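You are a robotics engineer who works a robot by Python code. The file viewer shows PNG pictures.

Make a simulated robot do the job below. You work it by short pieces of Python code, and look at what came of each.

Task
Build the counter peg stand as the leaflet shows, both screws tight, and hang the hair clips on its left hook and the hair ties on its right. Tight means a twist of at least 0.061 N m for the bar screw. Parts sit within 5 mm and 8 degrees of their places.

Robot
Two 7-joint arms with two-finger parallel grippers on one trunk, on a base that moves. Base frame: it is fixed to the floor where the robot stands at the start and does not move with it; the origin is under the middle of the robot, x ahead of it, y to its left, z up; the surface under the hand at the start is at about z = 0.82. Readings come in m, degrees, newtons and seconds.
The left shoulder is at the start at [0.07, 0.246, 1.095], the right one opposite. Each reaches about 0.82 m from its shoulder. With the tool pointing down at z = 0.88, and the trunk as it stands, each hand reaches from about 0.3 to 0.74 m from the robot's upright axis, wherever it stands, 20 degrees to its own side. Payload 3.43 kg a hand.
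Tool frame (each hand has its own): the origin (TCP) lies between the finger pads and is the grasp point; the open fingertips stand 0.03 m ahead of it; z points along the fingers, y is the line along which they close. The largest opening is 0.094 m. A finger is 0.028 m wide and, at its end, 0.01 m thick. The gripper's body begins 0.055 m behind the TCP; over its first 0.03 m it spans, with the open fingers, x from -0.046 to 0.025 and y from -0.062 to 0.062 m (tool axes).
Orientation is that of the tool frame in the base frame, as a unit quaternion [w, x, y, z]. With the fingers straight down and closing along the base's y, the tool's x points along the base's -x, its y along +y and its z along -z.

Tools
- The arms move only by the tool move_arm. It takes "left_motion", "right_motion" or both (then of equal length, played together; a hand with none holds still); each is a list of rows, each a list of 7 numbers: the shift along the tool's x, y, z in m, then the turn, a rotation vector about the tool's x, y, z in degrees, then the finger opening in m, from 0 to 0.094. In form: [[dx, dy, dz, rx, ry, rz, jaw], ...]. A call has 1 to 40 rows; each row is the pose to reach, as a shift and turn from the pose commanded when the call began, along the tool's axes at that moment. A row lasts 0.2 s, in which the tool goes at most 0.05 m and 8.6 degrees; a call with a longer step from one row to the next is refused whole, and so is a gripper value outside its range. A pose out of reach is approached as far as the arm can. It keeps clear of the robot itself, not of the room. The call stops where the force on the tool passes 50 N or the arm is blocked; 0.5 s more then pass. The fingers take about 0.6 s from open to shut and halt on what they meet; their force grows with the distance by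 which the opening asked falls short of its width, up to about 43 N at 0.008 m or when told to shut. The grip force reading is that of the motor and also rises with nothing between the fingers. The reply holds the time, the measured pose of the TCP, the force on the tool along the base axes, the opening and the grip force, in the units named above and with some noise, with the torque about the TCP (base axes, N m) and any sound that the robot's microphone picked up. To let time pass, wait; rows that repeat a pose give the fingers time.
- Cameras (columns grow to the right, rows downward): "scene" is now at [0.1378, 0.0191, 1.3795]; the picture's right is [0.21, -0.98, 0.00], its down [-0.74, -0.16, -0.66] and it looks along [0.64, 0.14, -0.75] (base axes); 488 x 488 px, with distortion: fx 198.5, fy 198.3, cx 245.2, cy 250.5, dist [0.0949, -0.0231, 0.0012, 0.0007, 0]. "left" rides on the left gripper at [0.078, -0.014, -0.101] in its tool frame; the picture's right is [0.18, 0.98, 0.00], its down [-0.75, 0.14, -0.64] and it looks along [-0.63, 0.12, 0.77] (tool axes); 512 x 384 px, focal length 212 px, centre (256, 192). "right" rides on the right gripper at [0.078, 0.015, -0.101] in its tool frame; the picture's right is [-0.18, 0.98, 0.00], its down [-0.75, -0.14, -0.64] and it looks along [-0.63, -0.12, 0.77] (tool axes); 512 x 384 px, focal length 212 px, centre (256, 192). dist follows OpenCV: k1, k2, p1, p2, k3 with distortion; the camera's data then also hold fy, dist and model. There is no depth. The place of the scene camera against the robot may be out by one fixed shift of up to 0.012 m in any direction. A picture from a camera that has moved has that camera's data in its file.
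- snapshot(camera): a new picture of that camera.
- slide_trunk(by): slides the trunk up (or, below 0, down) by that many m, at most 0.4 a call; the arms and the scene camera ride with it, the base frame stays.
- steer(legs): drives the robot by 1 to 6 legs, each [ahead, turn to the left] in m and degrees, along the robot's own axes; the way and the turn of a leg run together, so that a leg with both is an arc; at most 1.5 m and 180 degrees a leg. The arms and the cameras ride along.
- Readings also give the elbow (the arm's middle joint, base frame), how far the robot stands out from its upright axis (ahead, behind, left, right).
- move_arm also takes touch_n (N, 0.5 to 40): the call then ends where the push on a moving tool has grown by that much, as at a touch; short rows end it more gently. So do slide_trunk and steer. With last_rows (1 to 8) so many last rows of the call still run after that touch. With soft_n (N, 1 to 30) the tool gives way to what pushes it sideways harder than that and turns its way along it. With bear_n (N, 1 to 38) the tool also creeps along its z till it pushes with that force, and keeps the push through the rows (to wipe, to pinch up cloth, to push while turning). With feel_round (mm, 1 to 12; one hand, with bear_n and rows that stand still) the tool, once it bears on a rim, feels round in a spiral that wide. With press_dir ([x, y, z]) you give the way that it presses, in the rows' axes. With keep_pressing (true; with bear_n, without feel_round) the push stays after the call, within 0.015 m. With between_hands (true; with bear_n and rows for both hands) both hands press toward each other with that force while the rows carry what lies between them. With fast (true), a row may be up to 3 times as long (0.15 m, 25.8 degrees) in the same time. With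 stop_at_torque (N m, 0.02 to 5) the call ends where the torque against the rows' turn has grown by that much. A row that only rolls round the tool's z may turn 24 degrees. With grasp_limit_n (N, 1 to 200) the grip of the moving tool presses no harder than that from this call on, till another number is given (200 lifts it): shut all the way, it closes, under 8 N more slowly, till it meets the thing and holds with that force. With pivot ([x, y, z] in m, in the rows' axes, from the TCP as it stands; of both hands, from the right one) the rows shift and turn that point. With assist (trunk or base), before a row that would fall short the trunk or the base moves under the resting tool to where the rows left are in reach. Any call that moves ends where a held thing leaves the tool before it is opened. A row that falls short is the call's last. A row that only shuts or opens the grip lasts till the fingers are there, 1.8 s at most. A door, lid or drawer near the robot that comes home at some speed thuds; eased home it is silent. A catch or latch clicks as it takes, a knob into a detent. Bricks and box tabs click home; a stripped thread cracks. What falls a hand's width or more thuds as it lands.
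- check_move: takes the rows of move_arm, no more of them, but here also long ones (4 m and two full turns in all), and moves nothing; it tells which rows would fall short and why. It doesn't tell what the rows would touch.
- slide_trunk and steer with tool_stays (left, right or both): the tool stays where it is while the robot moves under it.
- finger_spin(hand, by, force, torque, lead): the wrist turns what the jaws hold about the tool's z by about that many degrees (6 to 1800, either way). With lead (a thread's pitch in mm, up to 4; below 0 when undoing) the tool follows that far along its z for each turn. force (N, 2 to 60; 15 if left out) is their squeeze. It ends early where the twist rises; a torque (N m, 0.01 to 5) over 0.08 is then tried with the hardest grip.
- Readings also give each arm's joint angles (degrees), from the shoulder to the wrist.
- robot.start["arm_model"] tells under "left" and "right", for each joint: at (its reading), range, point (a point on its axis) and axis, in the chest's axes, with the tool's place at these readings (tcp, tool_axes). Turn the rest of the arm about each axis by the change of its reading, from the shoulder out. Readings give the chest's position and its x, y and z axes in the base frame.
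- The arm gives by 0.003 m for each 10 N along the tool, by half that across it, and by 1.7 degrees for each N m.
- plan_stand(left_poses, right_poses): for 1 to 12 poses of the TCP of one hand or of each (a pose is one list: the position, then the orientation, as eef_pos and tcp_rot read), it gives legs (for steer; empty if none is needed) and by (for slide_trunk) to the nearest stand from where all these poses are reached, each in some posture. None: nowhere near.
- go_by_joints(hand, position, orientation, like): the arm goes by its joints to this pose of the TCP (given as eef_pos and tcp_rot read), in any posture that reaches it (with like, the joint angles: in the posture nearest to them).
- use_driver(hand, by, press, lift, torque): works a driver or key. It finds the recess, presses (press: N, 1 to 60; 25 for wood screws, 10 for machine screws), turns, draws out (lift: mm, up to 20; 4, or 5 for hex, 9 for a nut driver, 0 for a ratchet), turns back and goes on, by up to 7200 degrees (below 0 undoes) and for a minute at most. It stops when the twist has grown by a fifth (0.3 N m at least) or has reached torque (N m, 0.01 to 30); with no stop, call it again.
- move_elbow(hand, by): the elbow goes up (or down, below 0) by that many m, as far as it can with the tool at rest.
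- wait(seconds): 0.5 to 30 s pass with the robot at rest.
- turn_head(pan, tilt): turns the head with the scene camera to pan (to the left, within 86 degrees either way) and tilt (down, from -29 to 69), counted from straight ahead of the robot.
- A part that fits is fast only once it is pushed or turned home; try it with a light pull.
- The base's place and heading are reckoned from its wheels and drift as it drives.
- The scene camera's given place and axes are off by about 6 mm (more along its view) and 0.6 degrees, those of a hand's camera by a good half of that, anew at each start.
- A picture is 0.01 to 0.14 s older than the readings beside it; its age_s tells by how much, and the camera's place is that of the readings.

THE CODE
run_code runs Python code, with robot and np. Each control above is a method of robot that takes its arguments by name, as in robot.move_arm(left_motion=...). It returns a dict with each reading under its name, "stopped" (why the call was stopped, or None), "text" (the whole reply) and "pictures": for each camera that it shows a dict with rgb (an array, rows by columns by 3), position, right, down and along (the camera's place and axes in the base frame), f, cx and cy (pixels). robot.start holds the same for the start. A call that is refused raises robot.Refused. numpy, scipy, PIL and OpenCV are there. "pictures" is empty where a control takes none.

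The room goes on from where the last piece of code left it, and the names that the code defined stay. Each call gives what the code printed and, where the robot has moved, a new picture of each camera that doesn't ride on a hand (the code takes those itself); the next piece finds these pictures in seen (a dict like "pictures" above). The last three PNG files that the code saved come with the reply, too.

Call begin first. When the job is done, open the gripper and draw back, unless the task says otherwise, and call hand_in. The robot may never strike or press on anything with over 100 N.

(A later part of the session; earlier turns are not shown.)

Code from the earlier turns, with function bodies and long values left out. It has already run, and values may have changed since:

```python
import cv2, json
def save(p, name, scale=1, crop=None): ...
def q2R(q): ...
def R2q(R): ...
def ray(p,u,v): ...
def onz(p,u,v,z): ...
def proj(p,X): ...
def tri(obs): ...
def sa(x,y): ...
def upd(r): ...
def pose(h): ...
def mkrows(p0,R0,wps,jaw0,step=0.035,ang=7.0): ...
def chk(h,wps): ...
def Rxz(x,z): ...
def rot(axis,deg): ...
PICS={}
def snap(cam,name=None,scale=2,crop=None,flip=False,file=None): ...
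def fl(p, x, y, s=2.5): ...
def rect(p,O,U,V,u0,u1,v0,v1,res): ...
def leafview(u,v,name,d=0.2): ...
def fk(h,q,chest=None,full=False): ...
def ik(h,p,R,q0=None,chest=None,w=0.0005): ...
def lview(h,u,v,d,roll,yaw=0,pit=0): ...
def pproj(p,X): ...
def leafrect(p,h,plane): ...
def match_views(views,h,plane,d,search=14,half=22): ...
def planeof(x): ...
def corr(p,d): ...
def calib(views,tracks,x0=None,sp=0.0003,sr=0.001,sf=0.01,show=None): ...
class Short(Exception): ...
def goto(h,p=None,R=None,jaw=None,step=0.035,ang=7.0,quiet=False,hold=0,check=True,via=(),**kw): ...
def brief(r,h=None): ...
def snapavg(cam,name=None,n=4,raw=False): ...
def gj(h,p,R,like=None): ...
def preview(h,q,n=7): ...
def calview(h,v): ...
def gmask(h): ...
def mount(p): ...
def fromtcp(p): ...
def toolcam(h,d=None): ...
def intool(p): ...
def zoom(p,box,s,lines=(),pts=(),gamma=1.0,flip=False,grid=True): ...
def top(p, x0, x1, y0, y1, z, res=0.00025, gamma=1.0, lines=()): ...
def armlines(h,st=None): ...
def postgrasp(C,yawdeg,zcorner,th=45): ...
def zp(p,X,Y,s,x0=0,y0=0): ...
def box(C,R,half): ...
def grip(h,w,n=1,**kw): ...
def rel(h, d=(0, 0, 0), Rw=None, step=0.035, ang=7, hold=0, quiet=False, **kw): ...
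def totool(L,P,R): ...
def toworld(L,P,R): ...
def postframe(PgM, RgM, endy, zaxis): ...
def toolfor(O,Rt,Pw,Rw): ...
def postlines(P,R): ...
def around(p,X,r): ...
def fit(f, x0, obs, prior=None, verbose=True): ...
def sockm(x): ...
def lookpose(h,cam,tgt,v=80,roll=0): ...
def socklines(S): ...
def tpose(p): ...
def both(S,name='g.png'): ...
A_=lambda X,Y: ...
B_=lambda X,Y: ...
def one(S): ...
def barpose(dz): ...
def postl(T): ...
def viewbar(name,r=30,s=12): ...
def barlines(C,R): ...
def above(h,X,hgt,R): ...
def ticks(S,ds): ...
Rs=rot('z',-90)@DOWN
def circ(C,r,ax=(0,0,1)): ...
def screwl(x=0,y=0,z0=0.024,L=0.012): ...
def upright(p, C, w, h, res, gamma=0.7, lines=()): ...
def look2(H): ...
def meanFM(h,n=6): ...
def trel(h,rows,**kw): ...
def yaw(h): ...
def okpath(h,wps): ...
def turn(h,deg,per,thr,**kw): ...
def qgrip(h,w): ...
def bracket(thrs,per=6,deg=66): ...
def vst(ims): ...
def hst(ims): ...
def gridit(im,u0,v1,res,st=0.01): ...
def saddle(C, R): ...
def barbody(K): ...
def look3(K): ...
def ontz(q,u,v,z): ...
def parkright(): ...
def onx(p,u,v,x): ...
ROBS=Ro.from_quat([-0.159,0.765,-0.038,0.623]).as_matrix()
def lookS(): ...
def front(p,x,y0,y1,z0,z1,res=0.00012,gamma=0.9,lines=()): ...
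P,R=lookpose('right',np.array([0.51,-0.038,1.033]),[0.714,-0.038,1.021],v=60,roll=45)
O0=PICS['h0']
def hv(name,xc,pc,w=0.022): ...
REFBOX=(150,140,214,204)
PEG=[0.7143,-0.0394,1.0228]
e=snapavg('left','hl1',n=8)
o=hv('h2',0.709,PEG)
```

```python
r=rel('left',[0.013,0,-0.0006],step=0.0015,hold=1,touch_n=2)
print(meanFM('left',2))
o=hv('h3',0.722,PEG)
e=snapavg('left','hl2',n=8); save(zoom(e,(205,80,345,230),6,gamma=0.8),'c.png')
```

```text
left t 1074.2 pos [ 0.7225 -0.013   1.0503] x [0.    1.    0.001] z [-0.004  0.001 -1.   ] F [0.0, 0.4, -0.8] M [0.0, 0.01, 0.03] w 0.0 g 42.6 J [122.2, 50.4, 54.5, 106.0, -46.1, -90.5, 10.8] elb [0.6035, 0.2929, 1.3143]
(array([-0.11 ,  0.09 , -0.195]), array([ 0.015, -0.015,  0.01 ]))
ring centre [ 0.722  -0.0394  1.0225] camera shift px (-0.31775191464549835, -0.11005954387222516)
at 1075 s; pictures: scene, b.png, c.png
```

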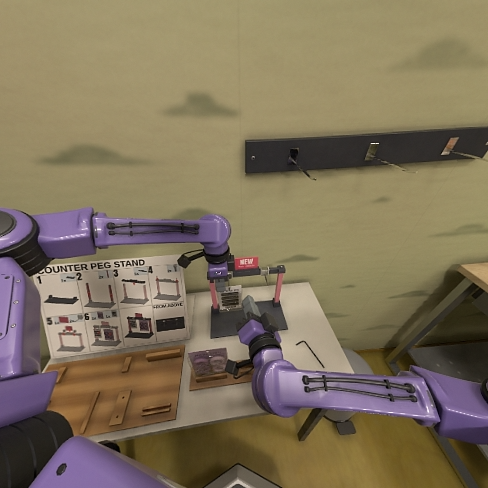

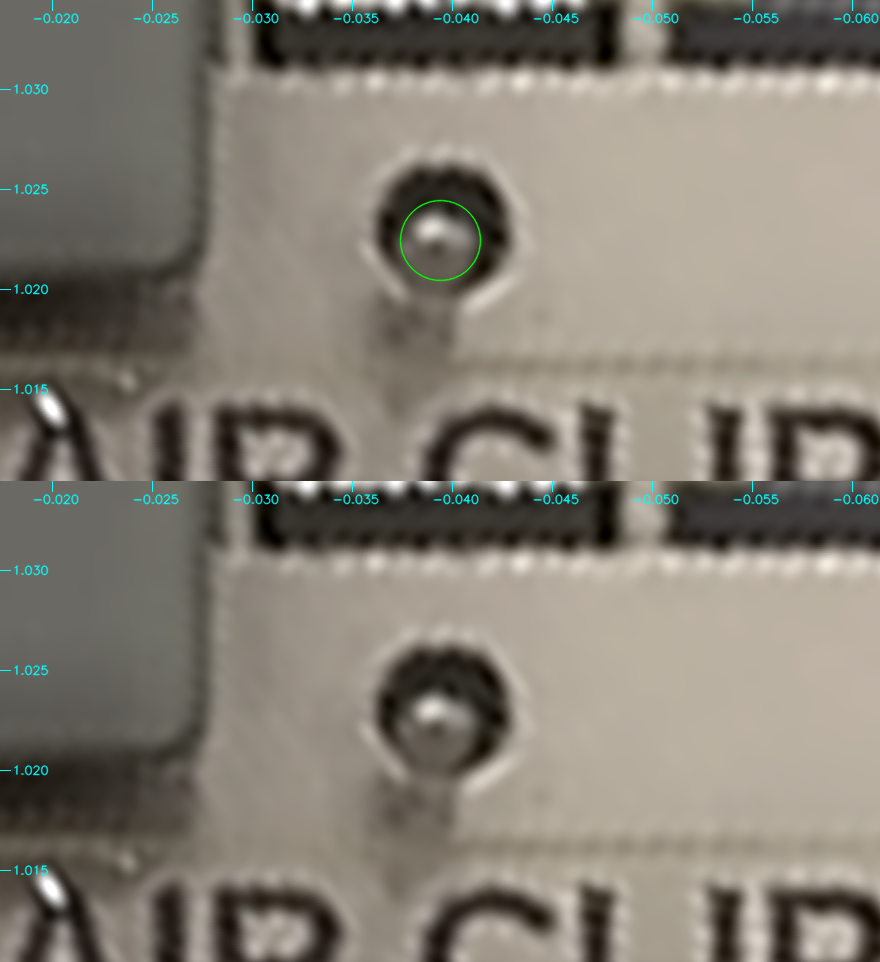

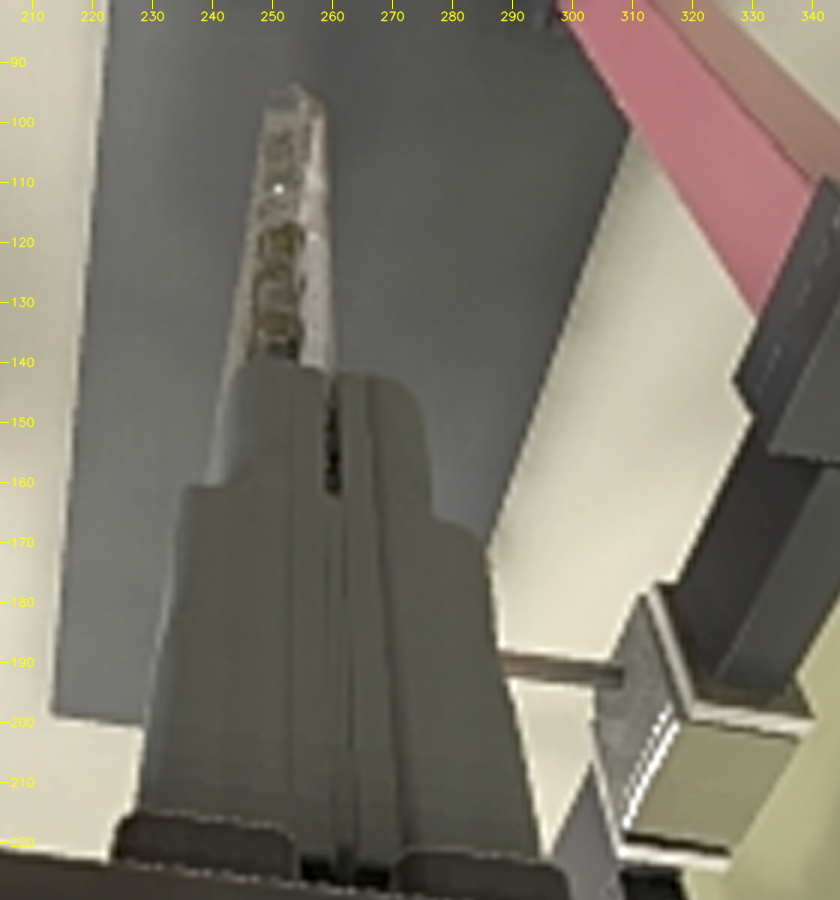

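```python
r=rel('left',[0.014,0,-0.0012],step=0.002,hold=1,touch_n=2.5)
o=hv('h4',0.736,PEG); import shutil; shutil.copy('b.png','a.png')
if not r.get('stopped'):
    r=rel('left',[0.012,0,-0.0007],step=0.002,hold=1,touch_n=2.5)
    print(meanFM('left',2))
    o=hv('h5',0.748,PEG); save(o,'c.png',2)
```

```text
left t 1077.3 pos [ 0.7369 -0.0136  1.0483] x [0.    1.    0.001] z [-0.004  0.001 -1.   ] F [-0.9, 0.4, -0.6] M [0.02, -0.01, -0.01] w 0.0 g 42.2 J [121.2, 49.5, 54.5, 102.8, -45.8, -90.4, 8.4] elb [0.6071, 0.2879, 1.3114]
ring centre [ 0.736  -0.0394  1.0218] camera shift px (-0.2802306218621382, -0.0993906715568329)
left t 1079.1 pos [ 0.7487 -0.0135  1.0479] x [-0.003  1.     0.001] z [-0.004  0.001 -1.   ] F [0.6, 0.1, 0.2] M [0.01, 0.0, 0.01] w 0.0 g 42.4 J [120.4, 48.7, 54.5, 100.1, -45.3, -90.5, 6.6] elb [0.6096, 0.2797, 1.3126]
(array([-0.06 ,  0.335, -0.305]), array([0.005, 0.035, 0.015]))
ring centre [ 0.748  -0.0394  1.0213] camera shift px (-0.2625226016633775, -0.08090234091548609)
at 1080 s; pictures: scene, a.png, b.png, c.png
```

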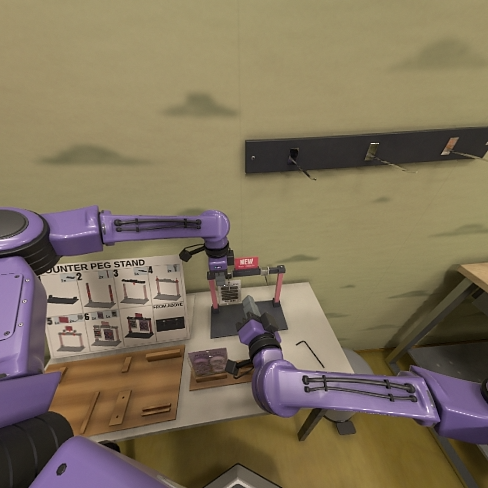

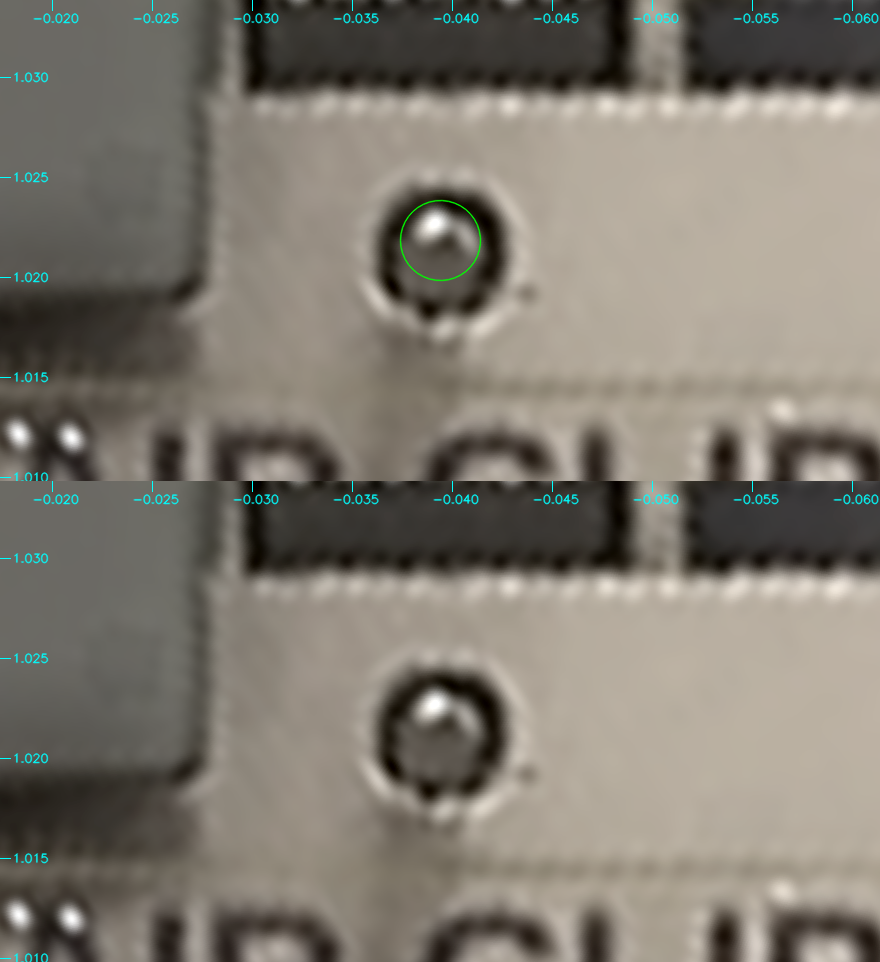

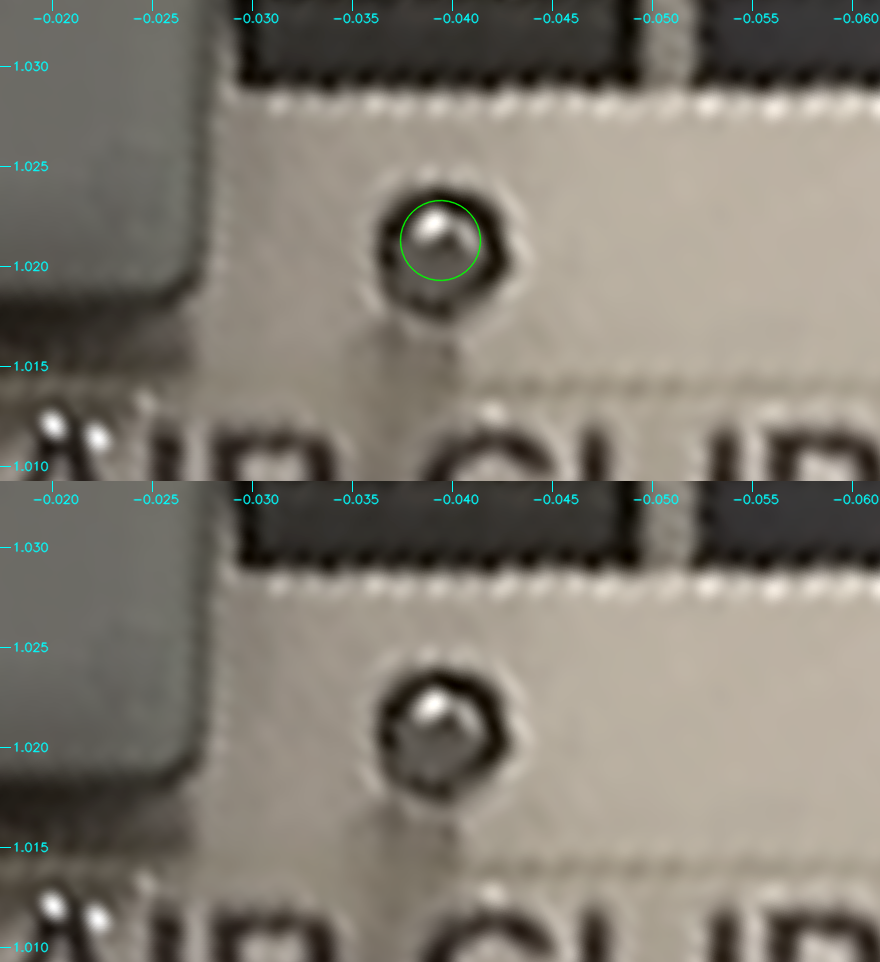

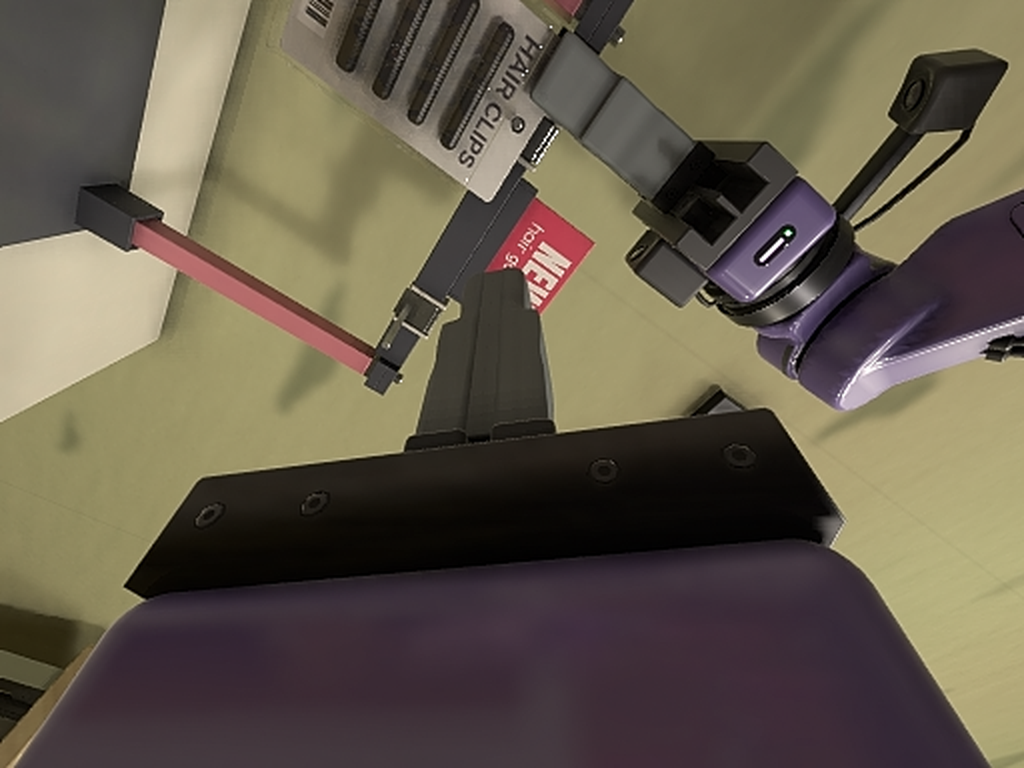

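```python
r=rel('left',[0,0,-0.0008],step=0.0004,hold=1,touch_n=2)
grip('left',0.004); grip('left',0.010); robot.wait(seconds=1)
o=hv('h6',0.748,PEG)
r=rel('left',[0,0,0.025],step=0.004,hold=1,touch_n=3)
robot.wait(seconds=2)
o=snapavg('right','h7',n=8); save(o,'a.png',2)
e=snapavg('left','hl3',n=8); save(e,'c.png',2)
```

```text
left t 1081.0 pos [ 0.7488 -0.0134  1.048 ] x [-0.003  1.     0.001] z [-0.004  0.001 -1.   ] F [0.0, -0.1, -0.3] M [0.0, -0.02, 0.0] w 0.0 g 42.9 J [120.4, 48.7, 54.5, 100.1, -45.4, -90.4, 6.6] elb [0.6096, 0.2797, 1.3126]
left t 1081.5 pos [ 0.749  -0.0134  1.0479] x [-0.003  1.     0.001] z [-0.004  0.001 -1.   ] F [0.9, -0.2, 0.9] M [0.02, -0.01, -0.03] w 0.0039 g 0.0 J [120.4, 48.7, 54.5, 100.0, -45.4, -90.4, 6.5] elb [0.6096, 0.2797, 1.3126]
   left_mean force : [-0.26, -0.06, 0.07]
   right_mean force : [0.24, -0.27, 0.19]
left t 1082.3 pos [ 0.7482 -0.0132  1.0477] x [0.    1.    0.001] z [-0.004  0.001 -1.   ] F [0.2, -0.2, 0.5] M [-0.04, -0.02, -0.02] w 0.0101 g 0.0 J [120.5, 48.8, 54.4, 100.2, -45.4, -90.4, 6.6] elb [0.6096, 0.2797, 1.3126]
   left_mean force : [0.04, 0.08, -0.1]
   right_mean force : [0.25, -0.04, 0.29]
ring centre [ 0.748  -0.0394  1.0213] camera shift px (-0.3438934485357592, -0.08837844249718074)
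left t 1085.3 pos [ 0.7501 -0.0146  1.0736] x [-0.003  1.    -0.001] z [-0.004 -0.001 -1.   ] F [0.1, 1.1, 1.3] M [-0.03, 0.01, 0.0] w 0.0101 g 0.1 J [122.4, 48.8, 55.8, 99.6, -42.2, -94.2, 7.7] elb [0.6055, 0.2834, 1.3179]
at 1087 s; pictures: scene, b.png, a.png, c.png
```

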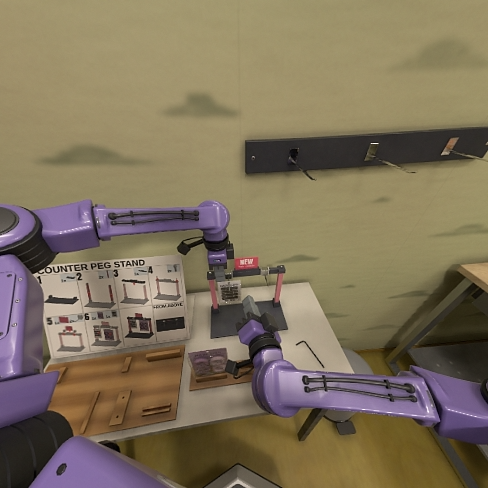

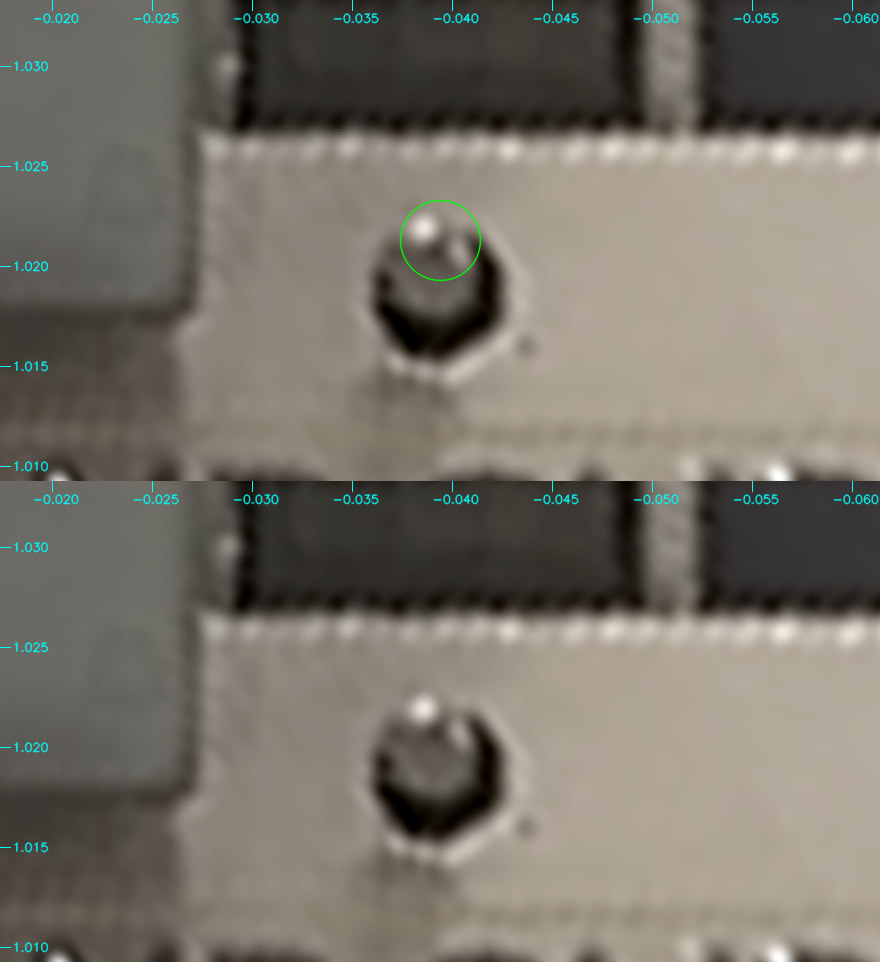

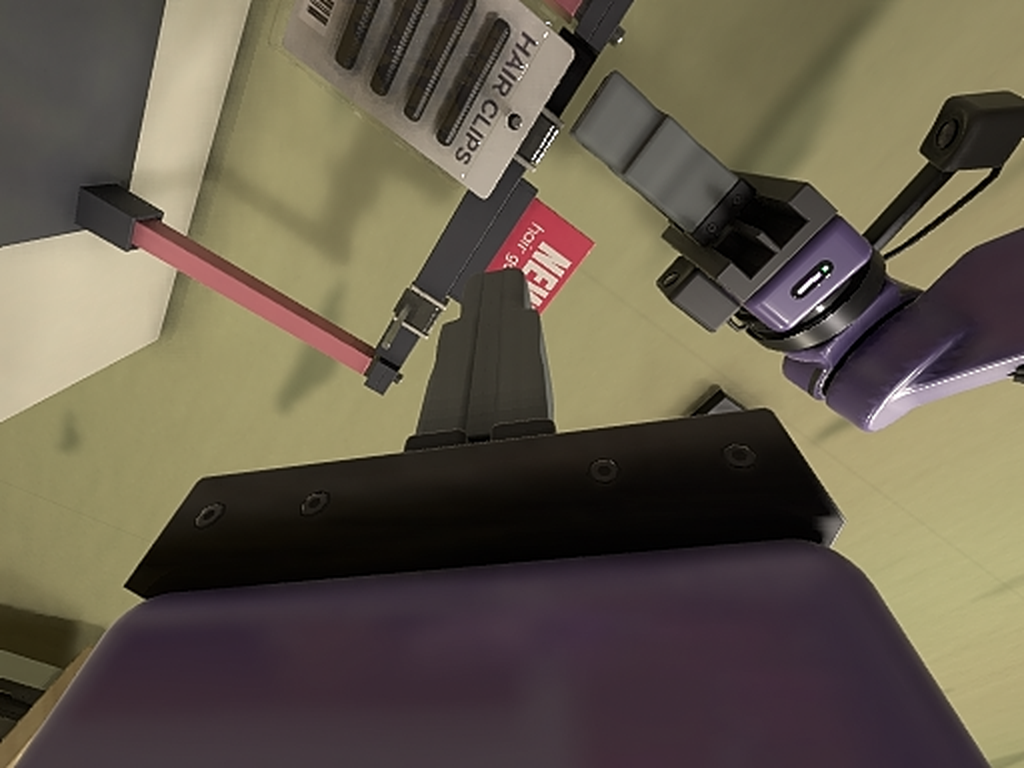

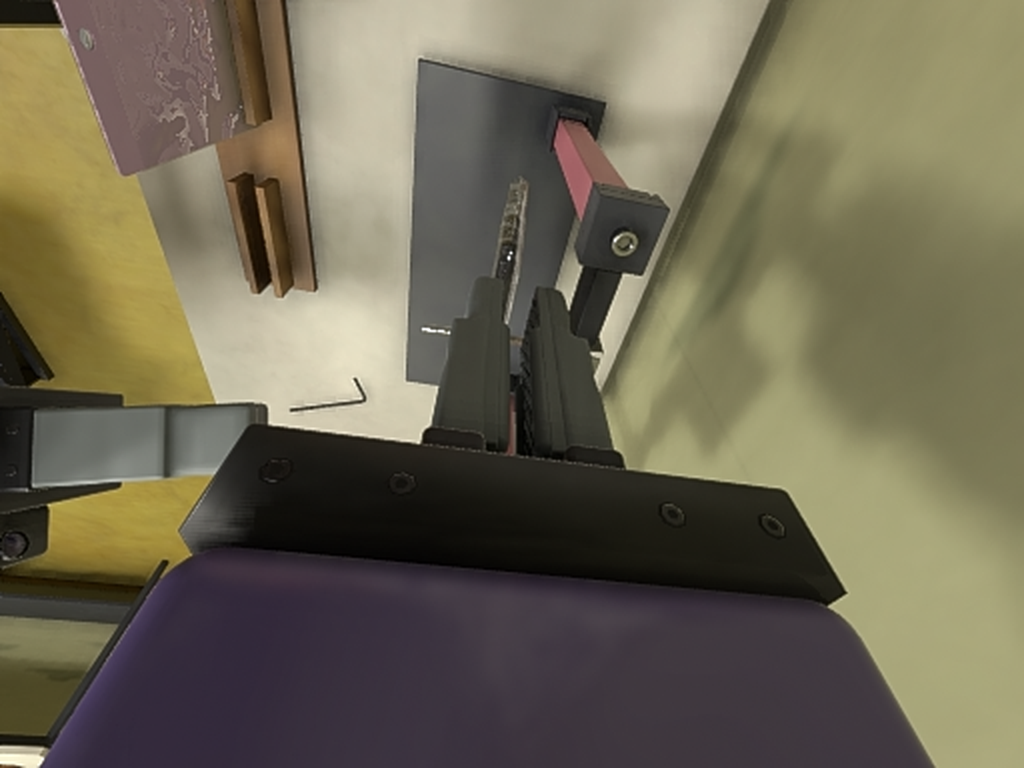

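```python
rel('left',[0,0,0.03],quiet=True)
tg2=[0.567,0.02,0.965]
P2,R2=lookpose('right',np.array([0.44,-0.19,0.985]),tg2,v=65,roll=0)
print(P2,(P2+0.03*R2[:,2]))
r=goto('right',P2,R2,via=[([0.57,-0.13,1.08],ROBS)],hold=1)
chk('left',[([0.62,0.0,1.09],Rs),([0.567,0.0075,1.02],Rs),([0.567,0.0075,0.988],Rs),([0.567,0.0075,1.05],Rs),([0.66,-0.1,1.05],Rs),([0.70,-0.188,1.05],Rs),([0.75,-0.188,1.047],Rs),([0.75,-0.188,1.08],Rs)])
o=snapavg('right','tw0',n=8); save(o,'a.png',2)
```

```text
[ 0.513  -0.0969  1.0321] [ 0.5272 -0.0714  1.025 ]
right t 1092.1 pos [ 0.5129 -0.0949  1.0335] x [-0.119 -0.203 -0.972] z [ 0.475  0.848 -0.235] F [0.2, -0.2, -0.5] M [-0.03, 0.02, -0.02] w 0.0 g 32.6 J [77.5, 46.8, 74.9, 128.5, -35.2, -2.4, -76.0] elb [0.2307, -0.517, 1.1621]
every row is in reach
at 1092 s; pictures: scene, a.png
```

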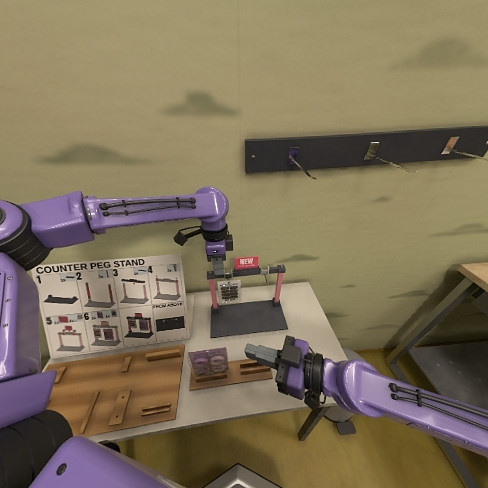

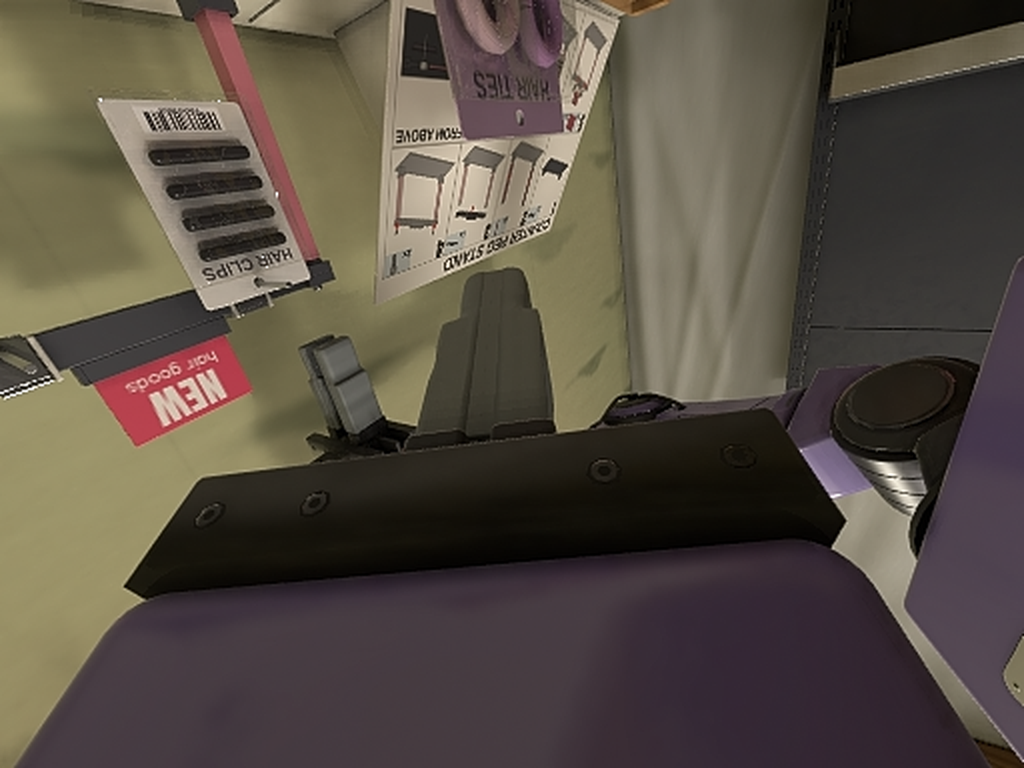

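```python
goto('left',[0.64,0.01,1.10],Rs,jaw=0.02,quiet=True)
goto('left',[0.61,0.0075,1.04],Rs,quiet=True,hold=1)
e0=snapavg('left','tk0',n=8)
r=goto('left',[0.568,0.0075,1.012],Rs,step=0.015,hold=1)
e=snapavg('left','tk1',n=8); o=snapavg('right','tw1',n=8)
TL=[[0.568,0.0845,0.968],[0.568,-0.0165,0.968]]
save(hst([zoom(e0,(175,0,265,170),5.5,gamma=0.9,lines=[TL]),zoom(e,(225,15,315,185),5.5,gamma=0.9,lines=[TL])]),'a.png')
save(front(o,0.568,-0.03,0.09,0.93,1.005),'b.png')
```

```text
left t 1095.9 pos [0.5698 0.0071 1.0127] x [0. 1. 0.] z [ 0.003  0.    -1.   ] F [0.1, -0.2, 0.1] M [0.0, 0.02, -0.03] w 0.0199 g 0.0 J [126.6, 56.8, 49.6, 137.6, -59.1, -83.4, 33.6] elb [0.5903, 0.3235, 1.3129]
at 1096 s; pictures: scene, a.png, b.png
```

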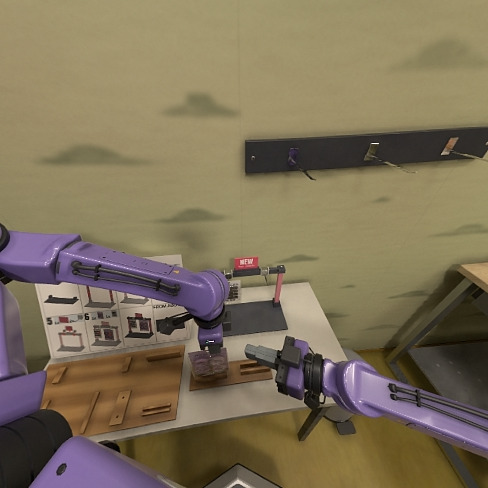

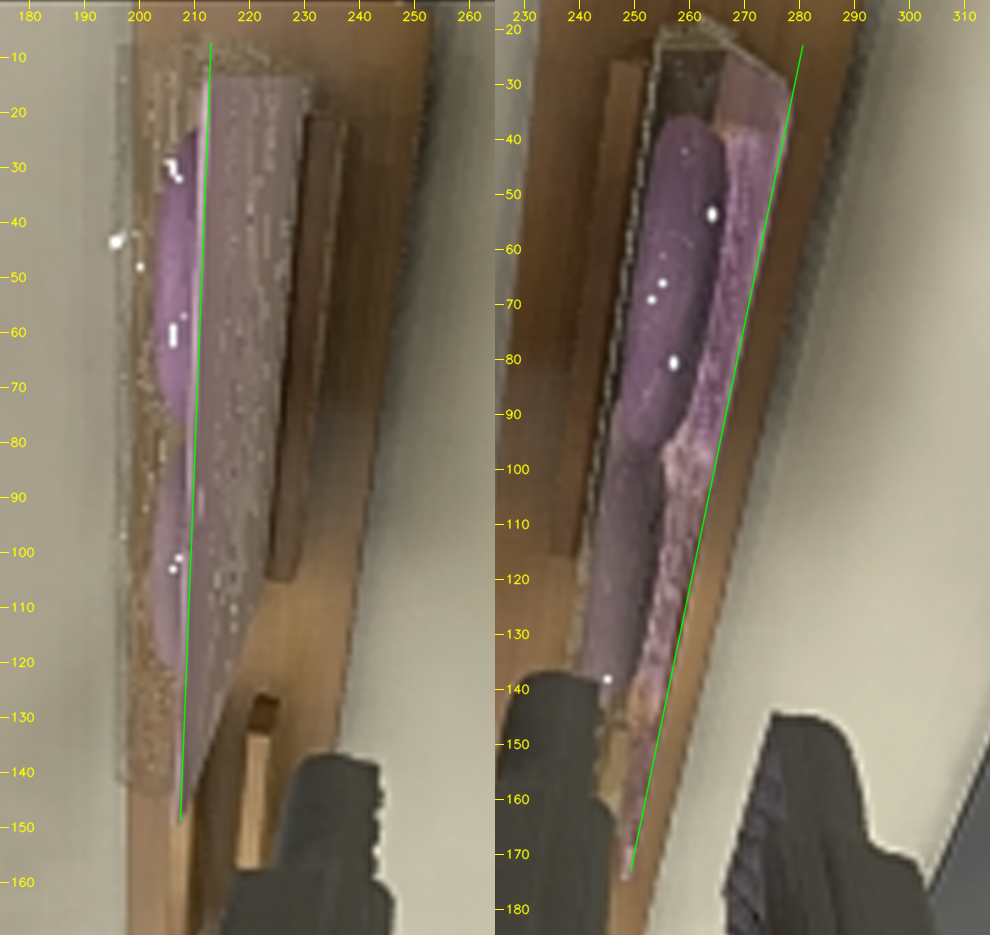

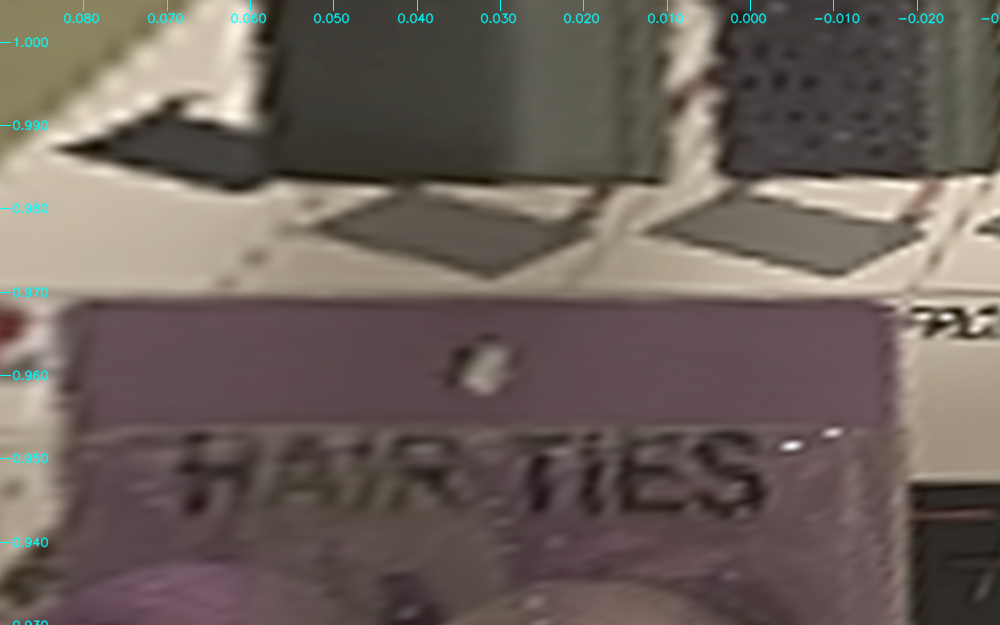

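```python
q=intool(e); print(ontz(q,248.6,174,0.044).round(4),ontz(q,277.3,31,0.044).round(4))
rel('left',[-0.002,0,-0.010],step=0.005,quiet=True)
r=rel('left',[0,0,-0.0150],step=0.003,hold=1,touch_n=3)
grip('left',0.010)
e=snapavg('left','tk2',n=8); o=snapavg('right','tw2',n=8)
save(zoom(e,(225,15,315,200),5.5,gamma=0.9),'a.png')
save(front(o,0.568,-0.03,0.09,0.93,1.005),'b.png')
```

```text
[-0.0241 -0.0014  0.044 ] [ 0.0741 -0.0017  0.044 ]
left t 1098.6 pos [0.5673 0.0066 0.9863] x [-0.004  1.    -0.001] z [ 0.001 -0.001 -1.   ] F [0.5, 0.8, 0.0] M [0.0, 0.01, -0.01] w 0.0199 g 0.0 J [121.7, 56.0, 49.0, 137.2, -65.2, -80.6, 34.6] elb [0.6004, 0.3165, 1.3003]
left t 1099.1 pos [0.5675 0.0065 0.9861] x [-0.004  1.    -0.001] z [ 0.001 -0.001 -1.   ] F [-0.4, 0.1, -0.6] M [0.03, 0.01, -0.01] w 0.0099 g 0.1 J [121.6, 56.0, 49.0, 137.1, -65.2, -80.6, 34.5] elb [0.6004, 0.3165, 1.3003]
   left_mean force : [0.18, -0.13, 0.11]
   right_mean force : [0.16, -0.21, -0.23]
at 1099 s; pictures: scene, a.png, b.png
```

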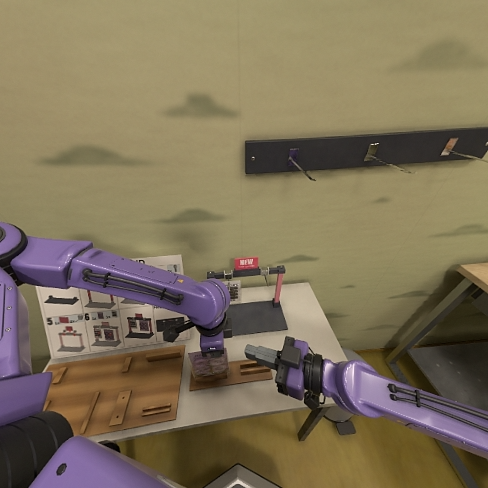

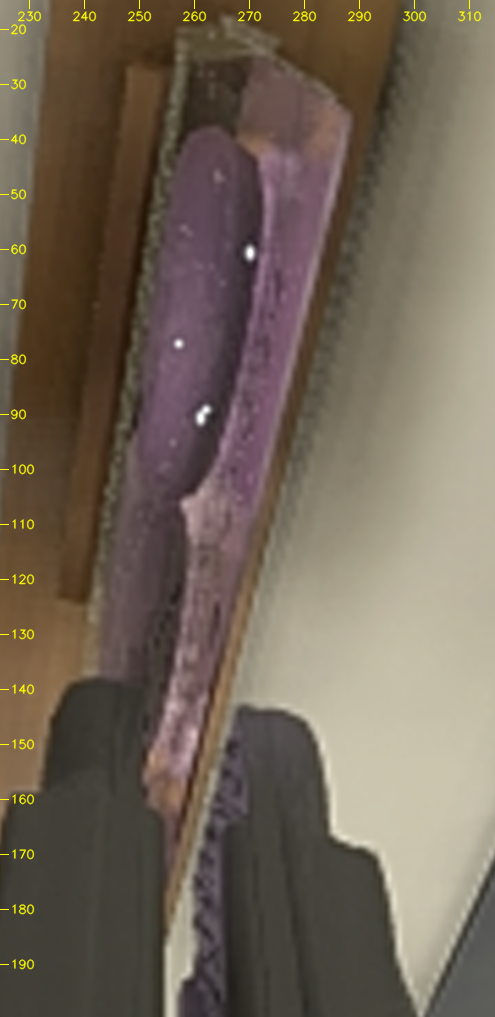

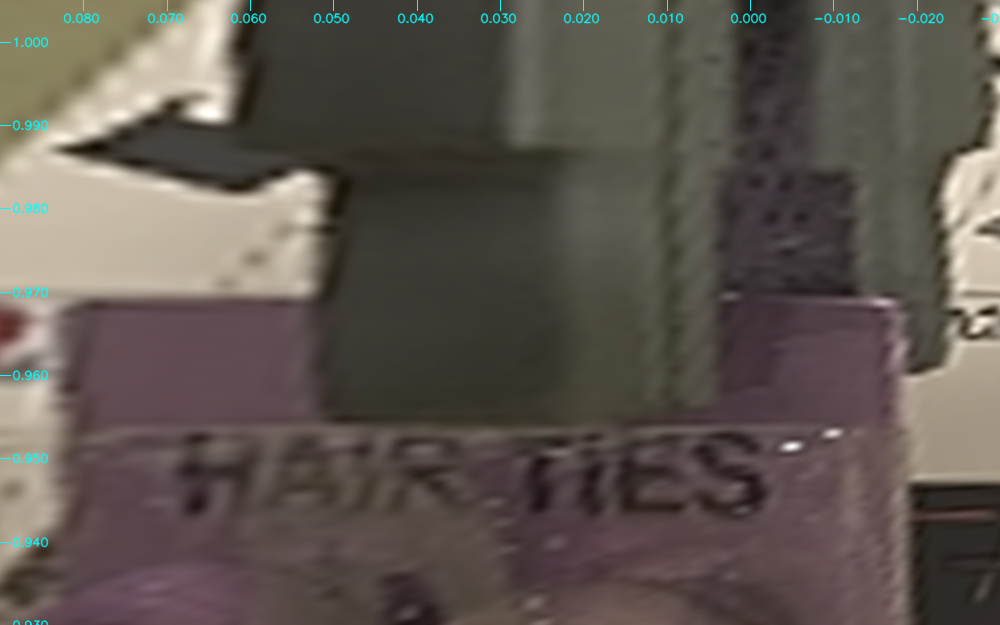

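```python
q=intool(e); p1=ontz(q,254.5,185,0.018); p2=ontz(q,287.6,35,0.018); print(p1.round(4),p2.round(4))
dy=np.interp(0,[p1[0],p2[0]],[p1[1],p2[1]]); print(dy)
if abs(dy)>0.0004: rel('left',[dy,0,0],quiet=True)
grip('left',0.005); grip('left',0.0,n=2)
print(meanFM('left',2))
o=snapavg('right','tw3',n=8); A=front(o,0.568,-0.03,0.09,0.93,0.99)
r=rel('left',[0,0,0.008],step=0.002,touch_n=4,hold=1)
print(meanFM('left',3))
o=snapavg('right','tw4',n=8); e=snapavg('left','tk3',n=8)
save(vst([A,front(o,0.568,-0.03,0.09,0.93,0.99)]),'b.png'); save(zoom(e,(225,15,315,200),5.5,gamma=0.9),'a.png')
```

```text
[-0.0146  0.002   0.018 ] [0.0744 0.0009 0.018 ]
0.0018561564640020367
left t 1100.5 pos [0.5693 0.0052 0.9859] x [-0.003  1.    -0.003] z [ 0.003 -0.003 -1.   ] F [0.2, -0.3, 0.0] M [-0.02, -0.04, -0.01] w 0.0059 g 0.1 J [121.6, 56.1, 48.9, 136.8, -65.2, -80.6, 34.1] elb [0.5962, 0.3183, 1.3012]
   left_mean force : [-0.07, -0.13, -0.06]
   right_mean force : [-0.11, -0.03, -0.12]
left t 1101.3 pos [0.5692 0.0051 0.9859] x [-0.001  1.     0.   ] z [ 0.  0. -1.] F [0.1, 0.5, 0.4] M [-0.01, 0.1, -0.01] w 0.0 g 42.8 J [121.6, 56.1, 48.9, 136.7, -65.0, -80.6, 34.0] elb [0.5962, 0.3183, 1.3012]
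   left_mean force : [-0.17, 0.12, 0.29]
   right_mean force : [0.06, 0.32, -0.17]
(array([-0.33, -0.31,  0.43]), array([ 0.015,  0.085, -0.005]))
left t 1103.7 pos [0.5698 0.0069 0.9939] x [-0.001  1.     0.   ] z [ 0.  0. -1.] F [0.0, -0.6, 0.1] M [-0.02, 0.03, -0.03] w 0.0 g 42.6 J [123.0, 56.4, 49.2, 137.0, -63.3, -81.4, 33.9] elb [0.5979, 0.3211, 1.3049]
(array([-0.26, -0.18, -0.05]), array([-0.0133,  0.0533,  0.0133]))
at 1105 s; pictures: scene, b.png, a.png
```

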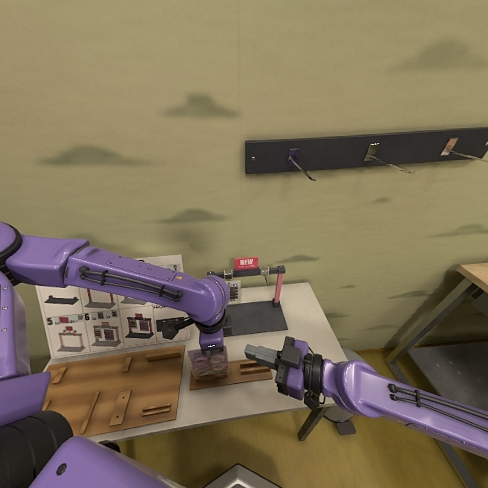

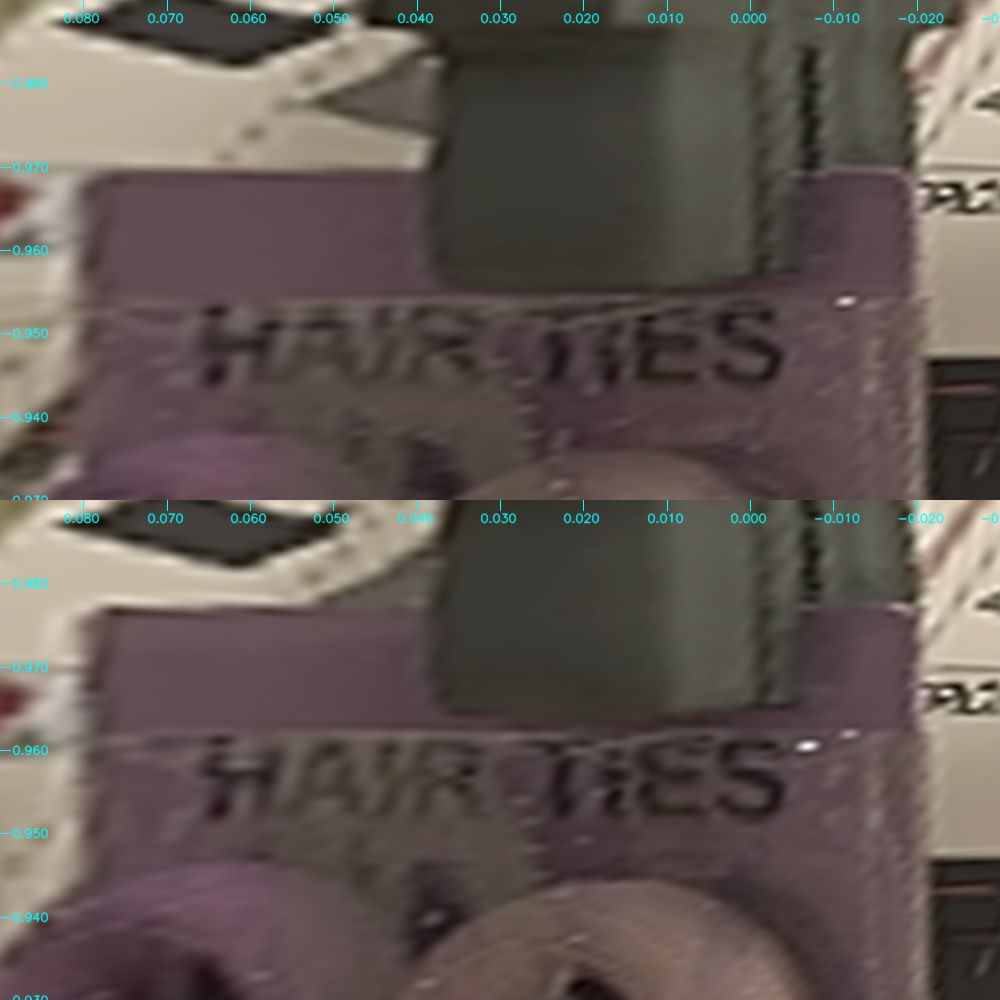

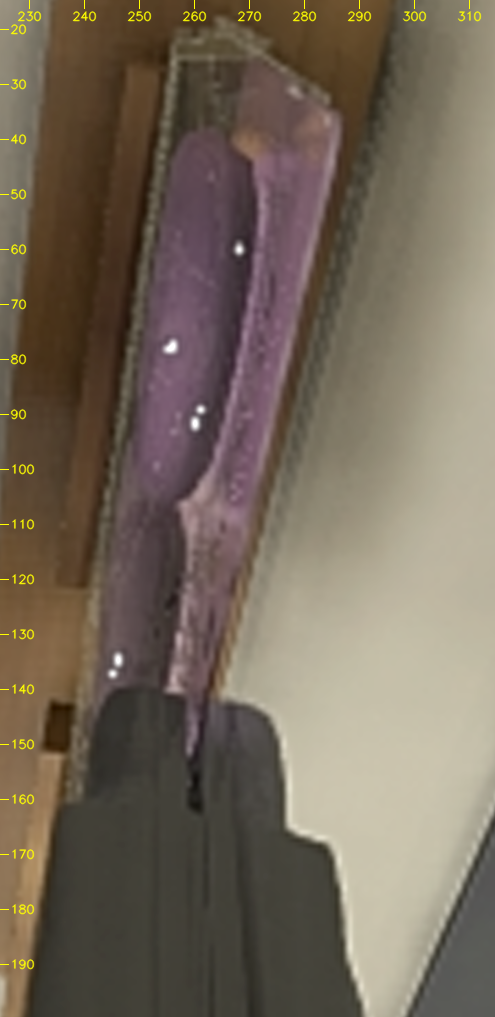

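```python
rel('left',[-0.0008,0,0],quiet=True)
r=rel('left',[0,0,0.022],step=0.004,touch_n=4)
rel('right',[-0.01,-0.10,0.02],quiet=True)
r=goto('left',[0.572,0.0065,1.049],Rs,step=0.015,quiet=True)
e=snapavg('left','tk4',n=6)
r=goto('left',[0.685,-0.07,1.049],Rs,via=[([0.66,0.0065,1.049],Rs)],step=0.02)
e2=snapavg('left','tk5',n=6)
save(hst([zoom(e,(225,5,315,200),5,gamma=0.9),zoom(e2,(225,5,315,200),5,gamma=0.9)]),'a.png')
for roll in (45,60,75):
    P,R=lookpose('right',np.array([0.503,-0.162,1.033]),[0.714,-0.162,1.022],v=60,roll=roll)
    print(roll,P.round(3),(P+0.03*R[:,2]).round(3))
    chk('right',[([0.56,-0.24,1.06],ROBS),(P,R)])
```

```text
left t 1107.4 pos [0.5686 0.0078 1.0162] x [-0.003  1.     0.   ] z [ 0.  0. -1.] F [-0.1, -0.1, -0.5] M [-0.03, 0.02, 0.0] w 0.0 g 42.5 J [126.8, 57.0, 50.0, 137.7, -58.3, -83.8, 33.8] elb [0.591, 0.3272, 1.3129]
left t 1112.2 pos [ 0.6853 -0.0708  1.0497] x [0.006 1.    0.001] z [-0.004  0.001 -1.   ] F [-0.1, -0.3, 0.5] M [0.02, -0.01, 0.01] w 0.0 g 42.0 J [120.0, 41.1, 57.5, 106.1, -45.4, -87.3, 17.7] elb [0.6113, 0.245, 1.3254]
45 [ 0.617 -0.214  1.058] [ 0.646 -0.21   1.054]
every row is in reach
60 [ 0.616 -0.22   1.044] [ 0.646 -0.216  1.041]
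every row is in reach
75 [ 0.615 -0.222  1.028] [ 0.645 -0.218  1.026]
every row is in reach
at 1112 s; pictures: scene, a.png
```

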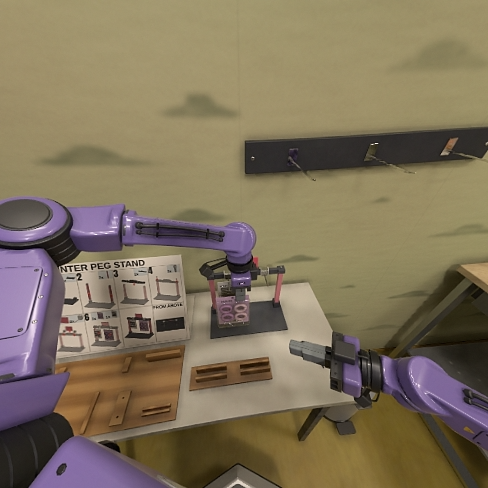

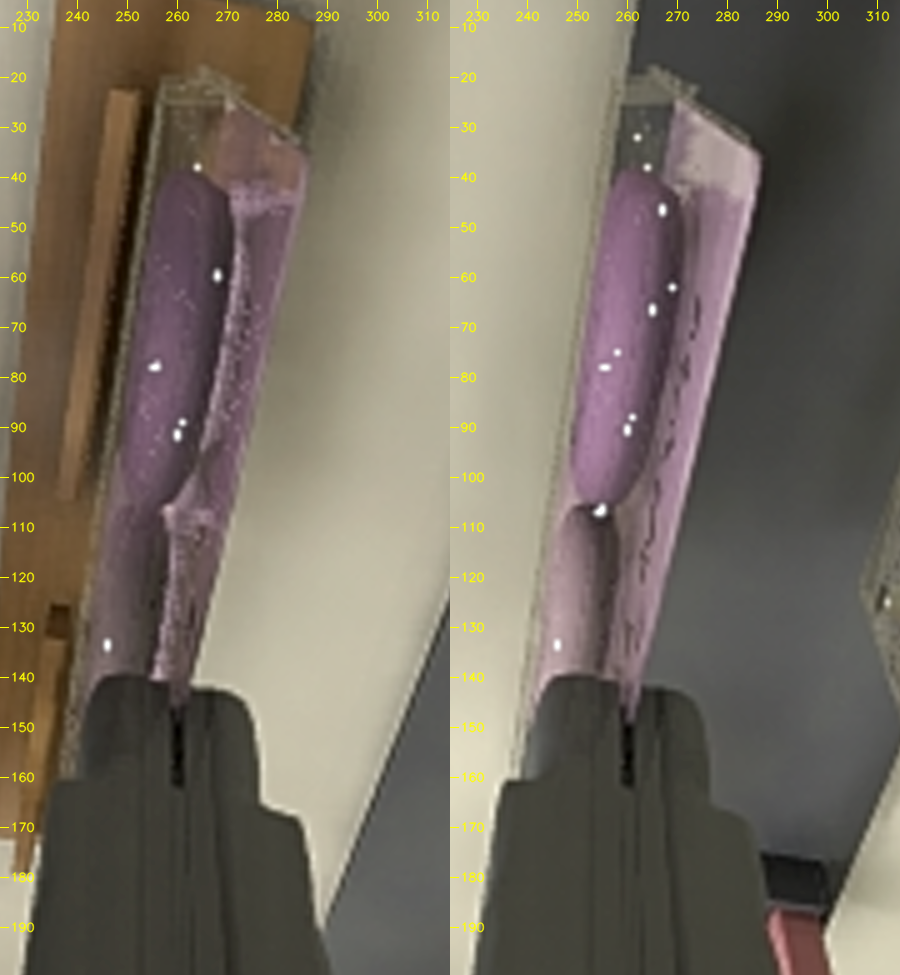

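```python
P,R=lookpose('right',np.array([0.503,-0.162,1.033]),[0.714,-0.162,1.022],v=60,roll=60)
r=goto('right',P,R,via=[([0.56,-0.24,1.06],ROBS)],hold=2)
o=snapavg('right','j0',n=12); print(o['position'])
save(o,'a.png',2)
save(front(o,0.7147,-0.185,-0.141,1.008,1.034,res=0.00005,gamma=0.6),'b.png')
```

```text
right t 1116.6 pos [ 0.616  -0.2203  1.0437] x [-0.163  0.852 -0.497] z [ 0.987  0.132 -0.097] F [0.0, 0.2, -0.5] M [-0.03, 0.0, 0.0] w 0.0 g 32.6 J [76.2, 43.5, 73.6, 125.9, -44.6, 61.0, -32.3] elb [0.2415, -0.5125, 1.1557]
   left_mean force : [0.07, -0.07, -0.05]
   right_mean force : [0.38, -0.02, 0.43]
[ 0.5029 -0.1621  1.0337]
at 1117 s; pictures: scene, a.png, b.png
```

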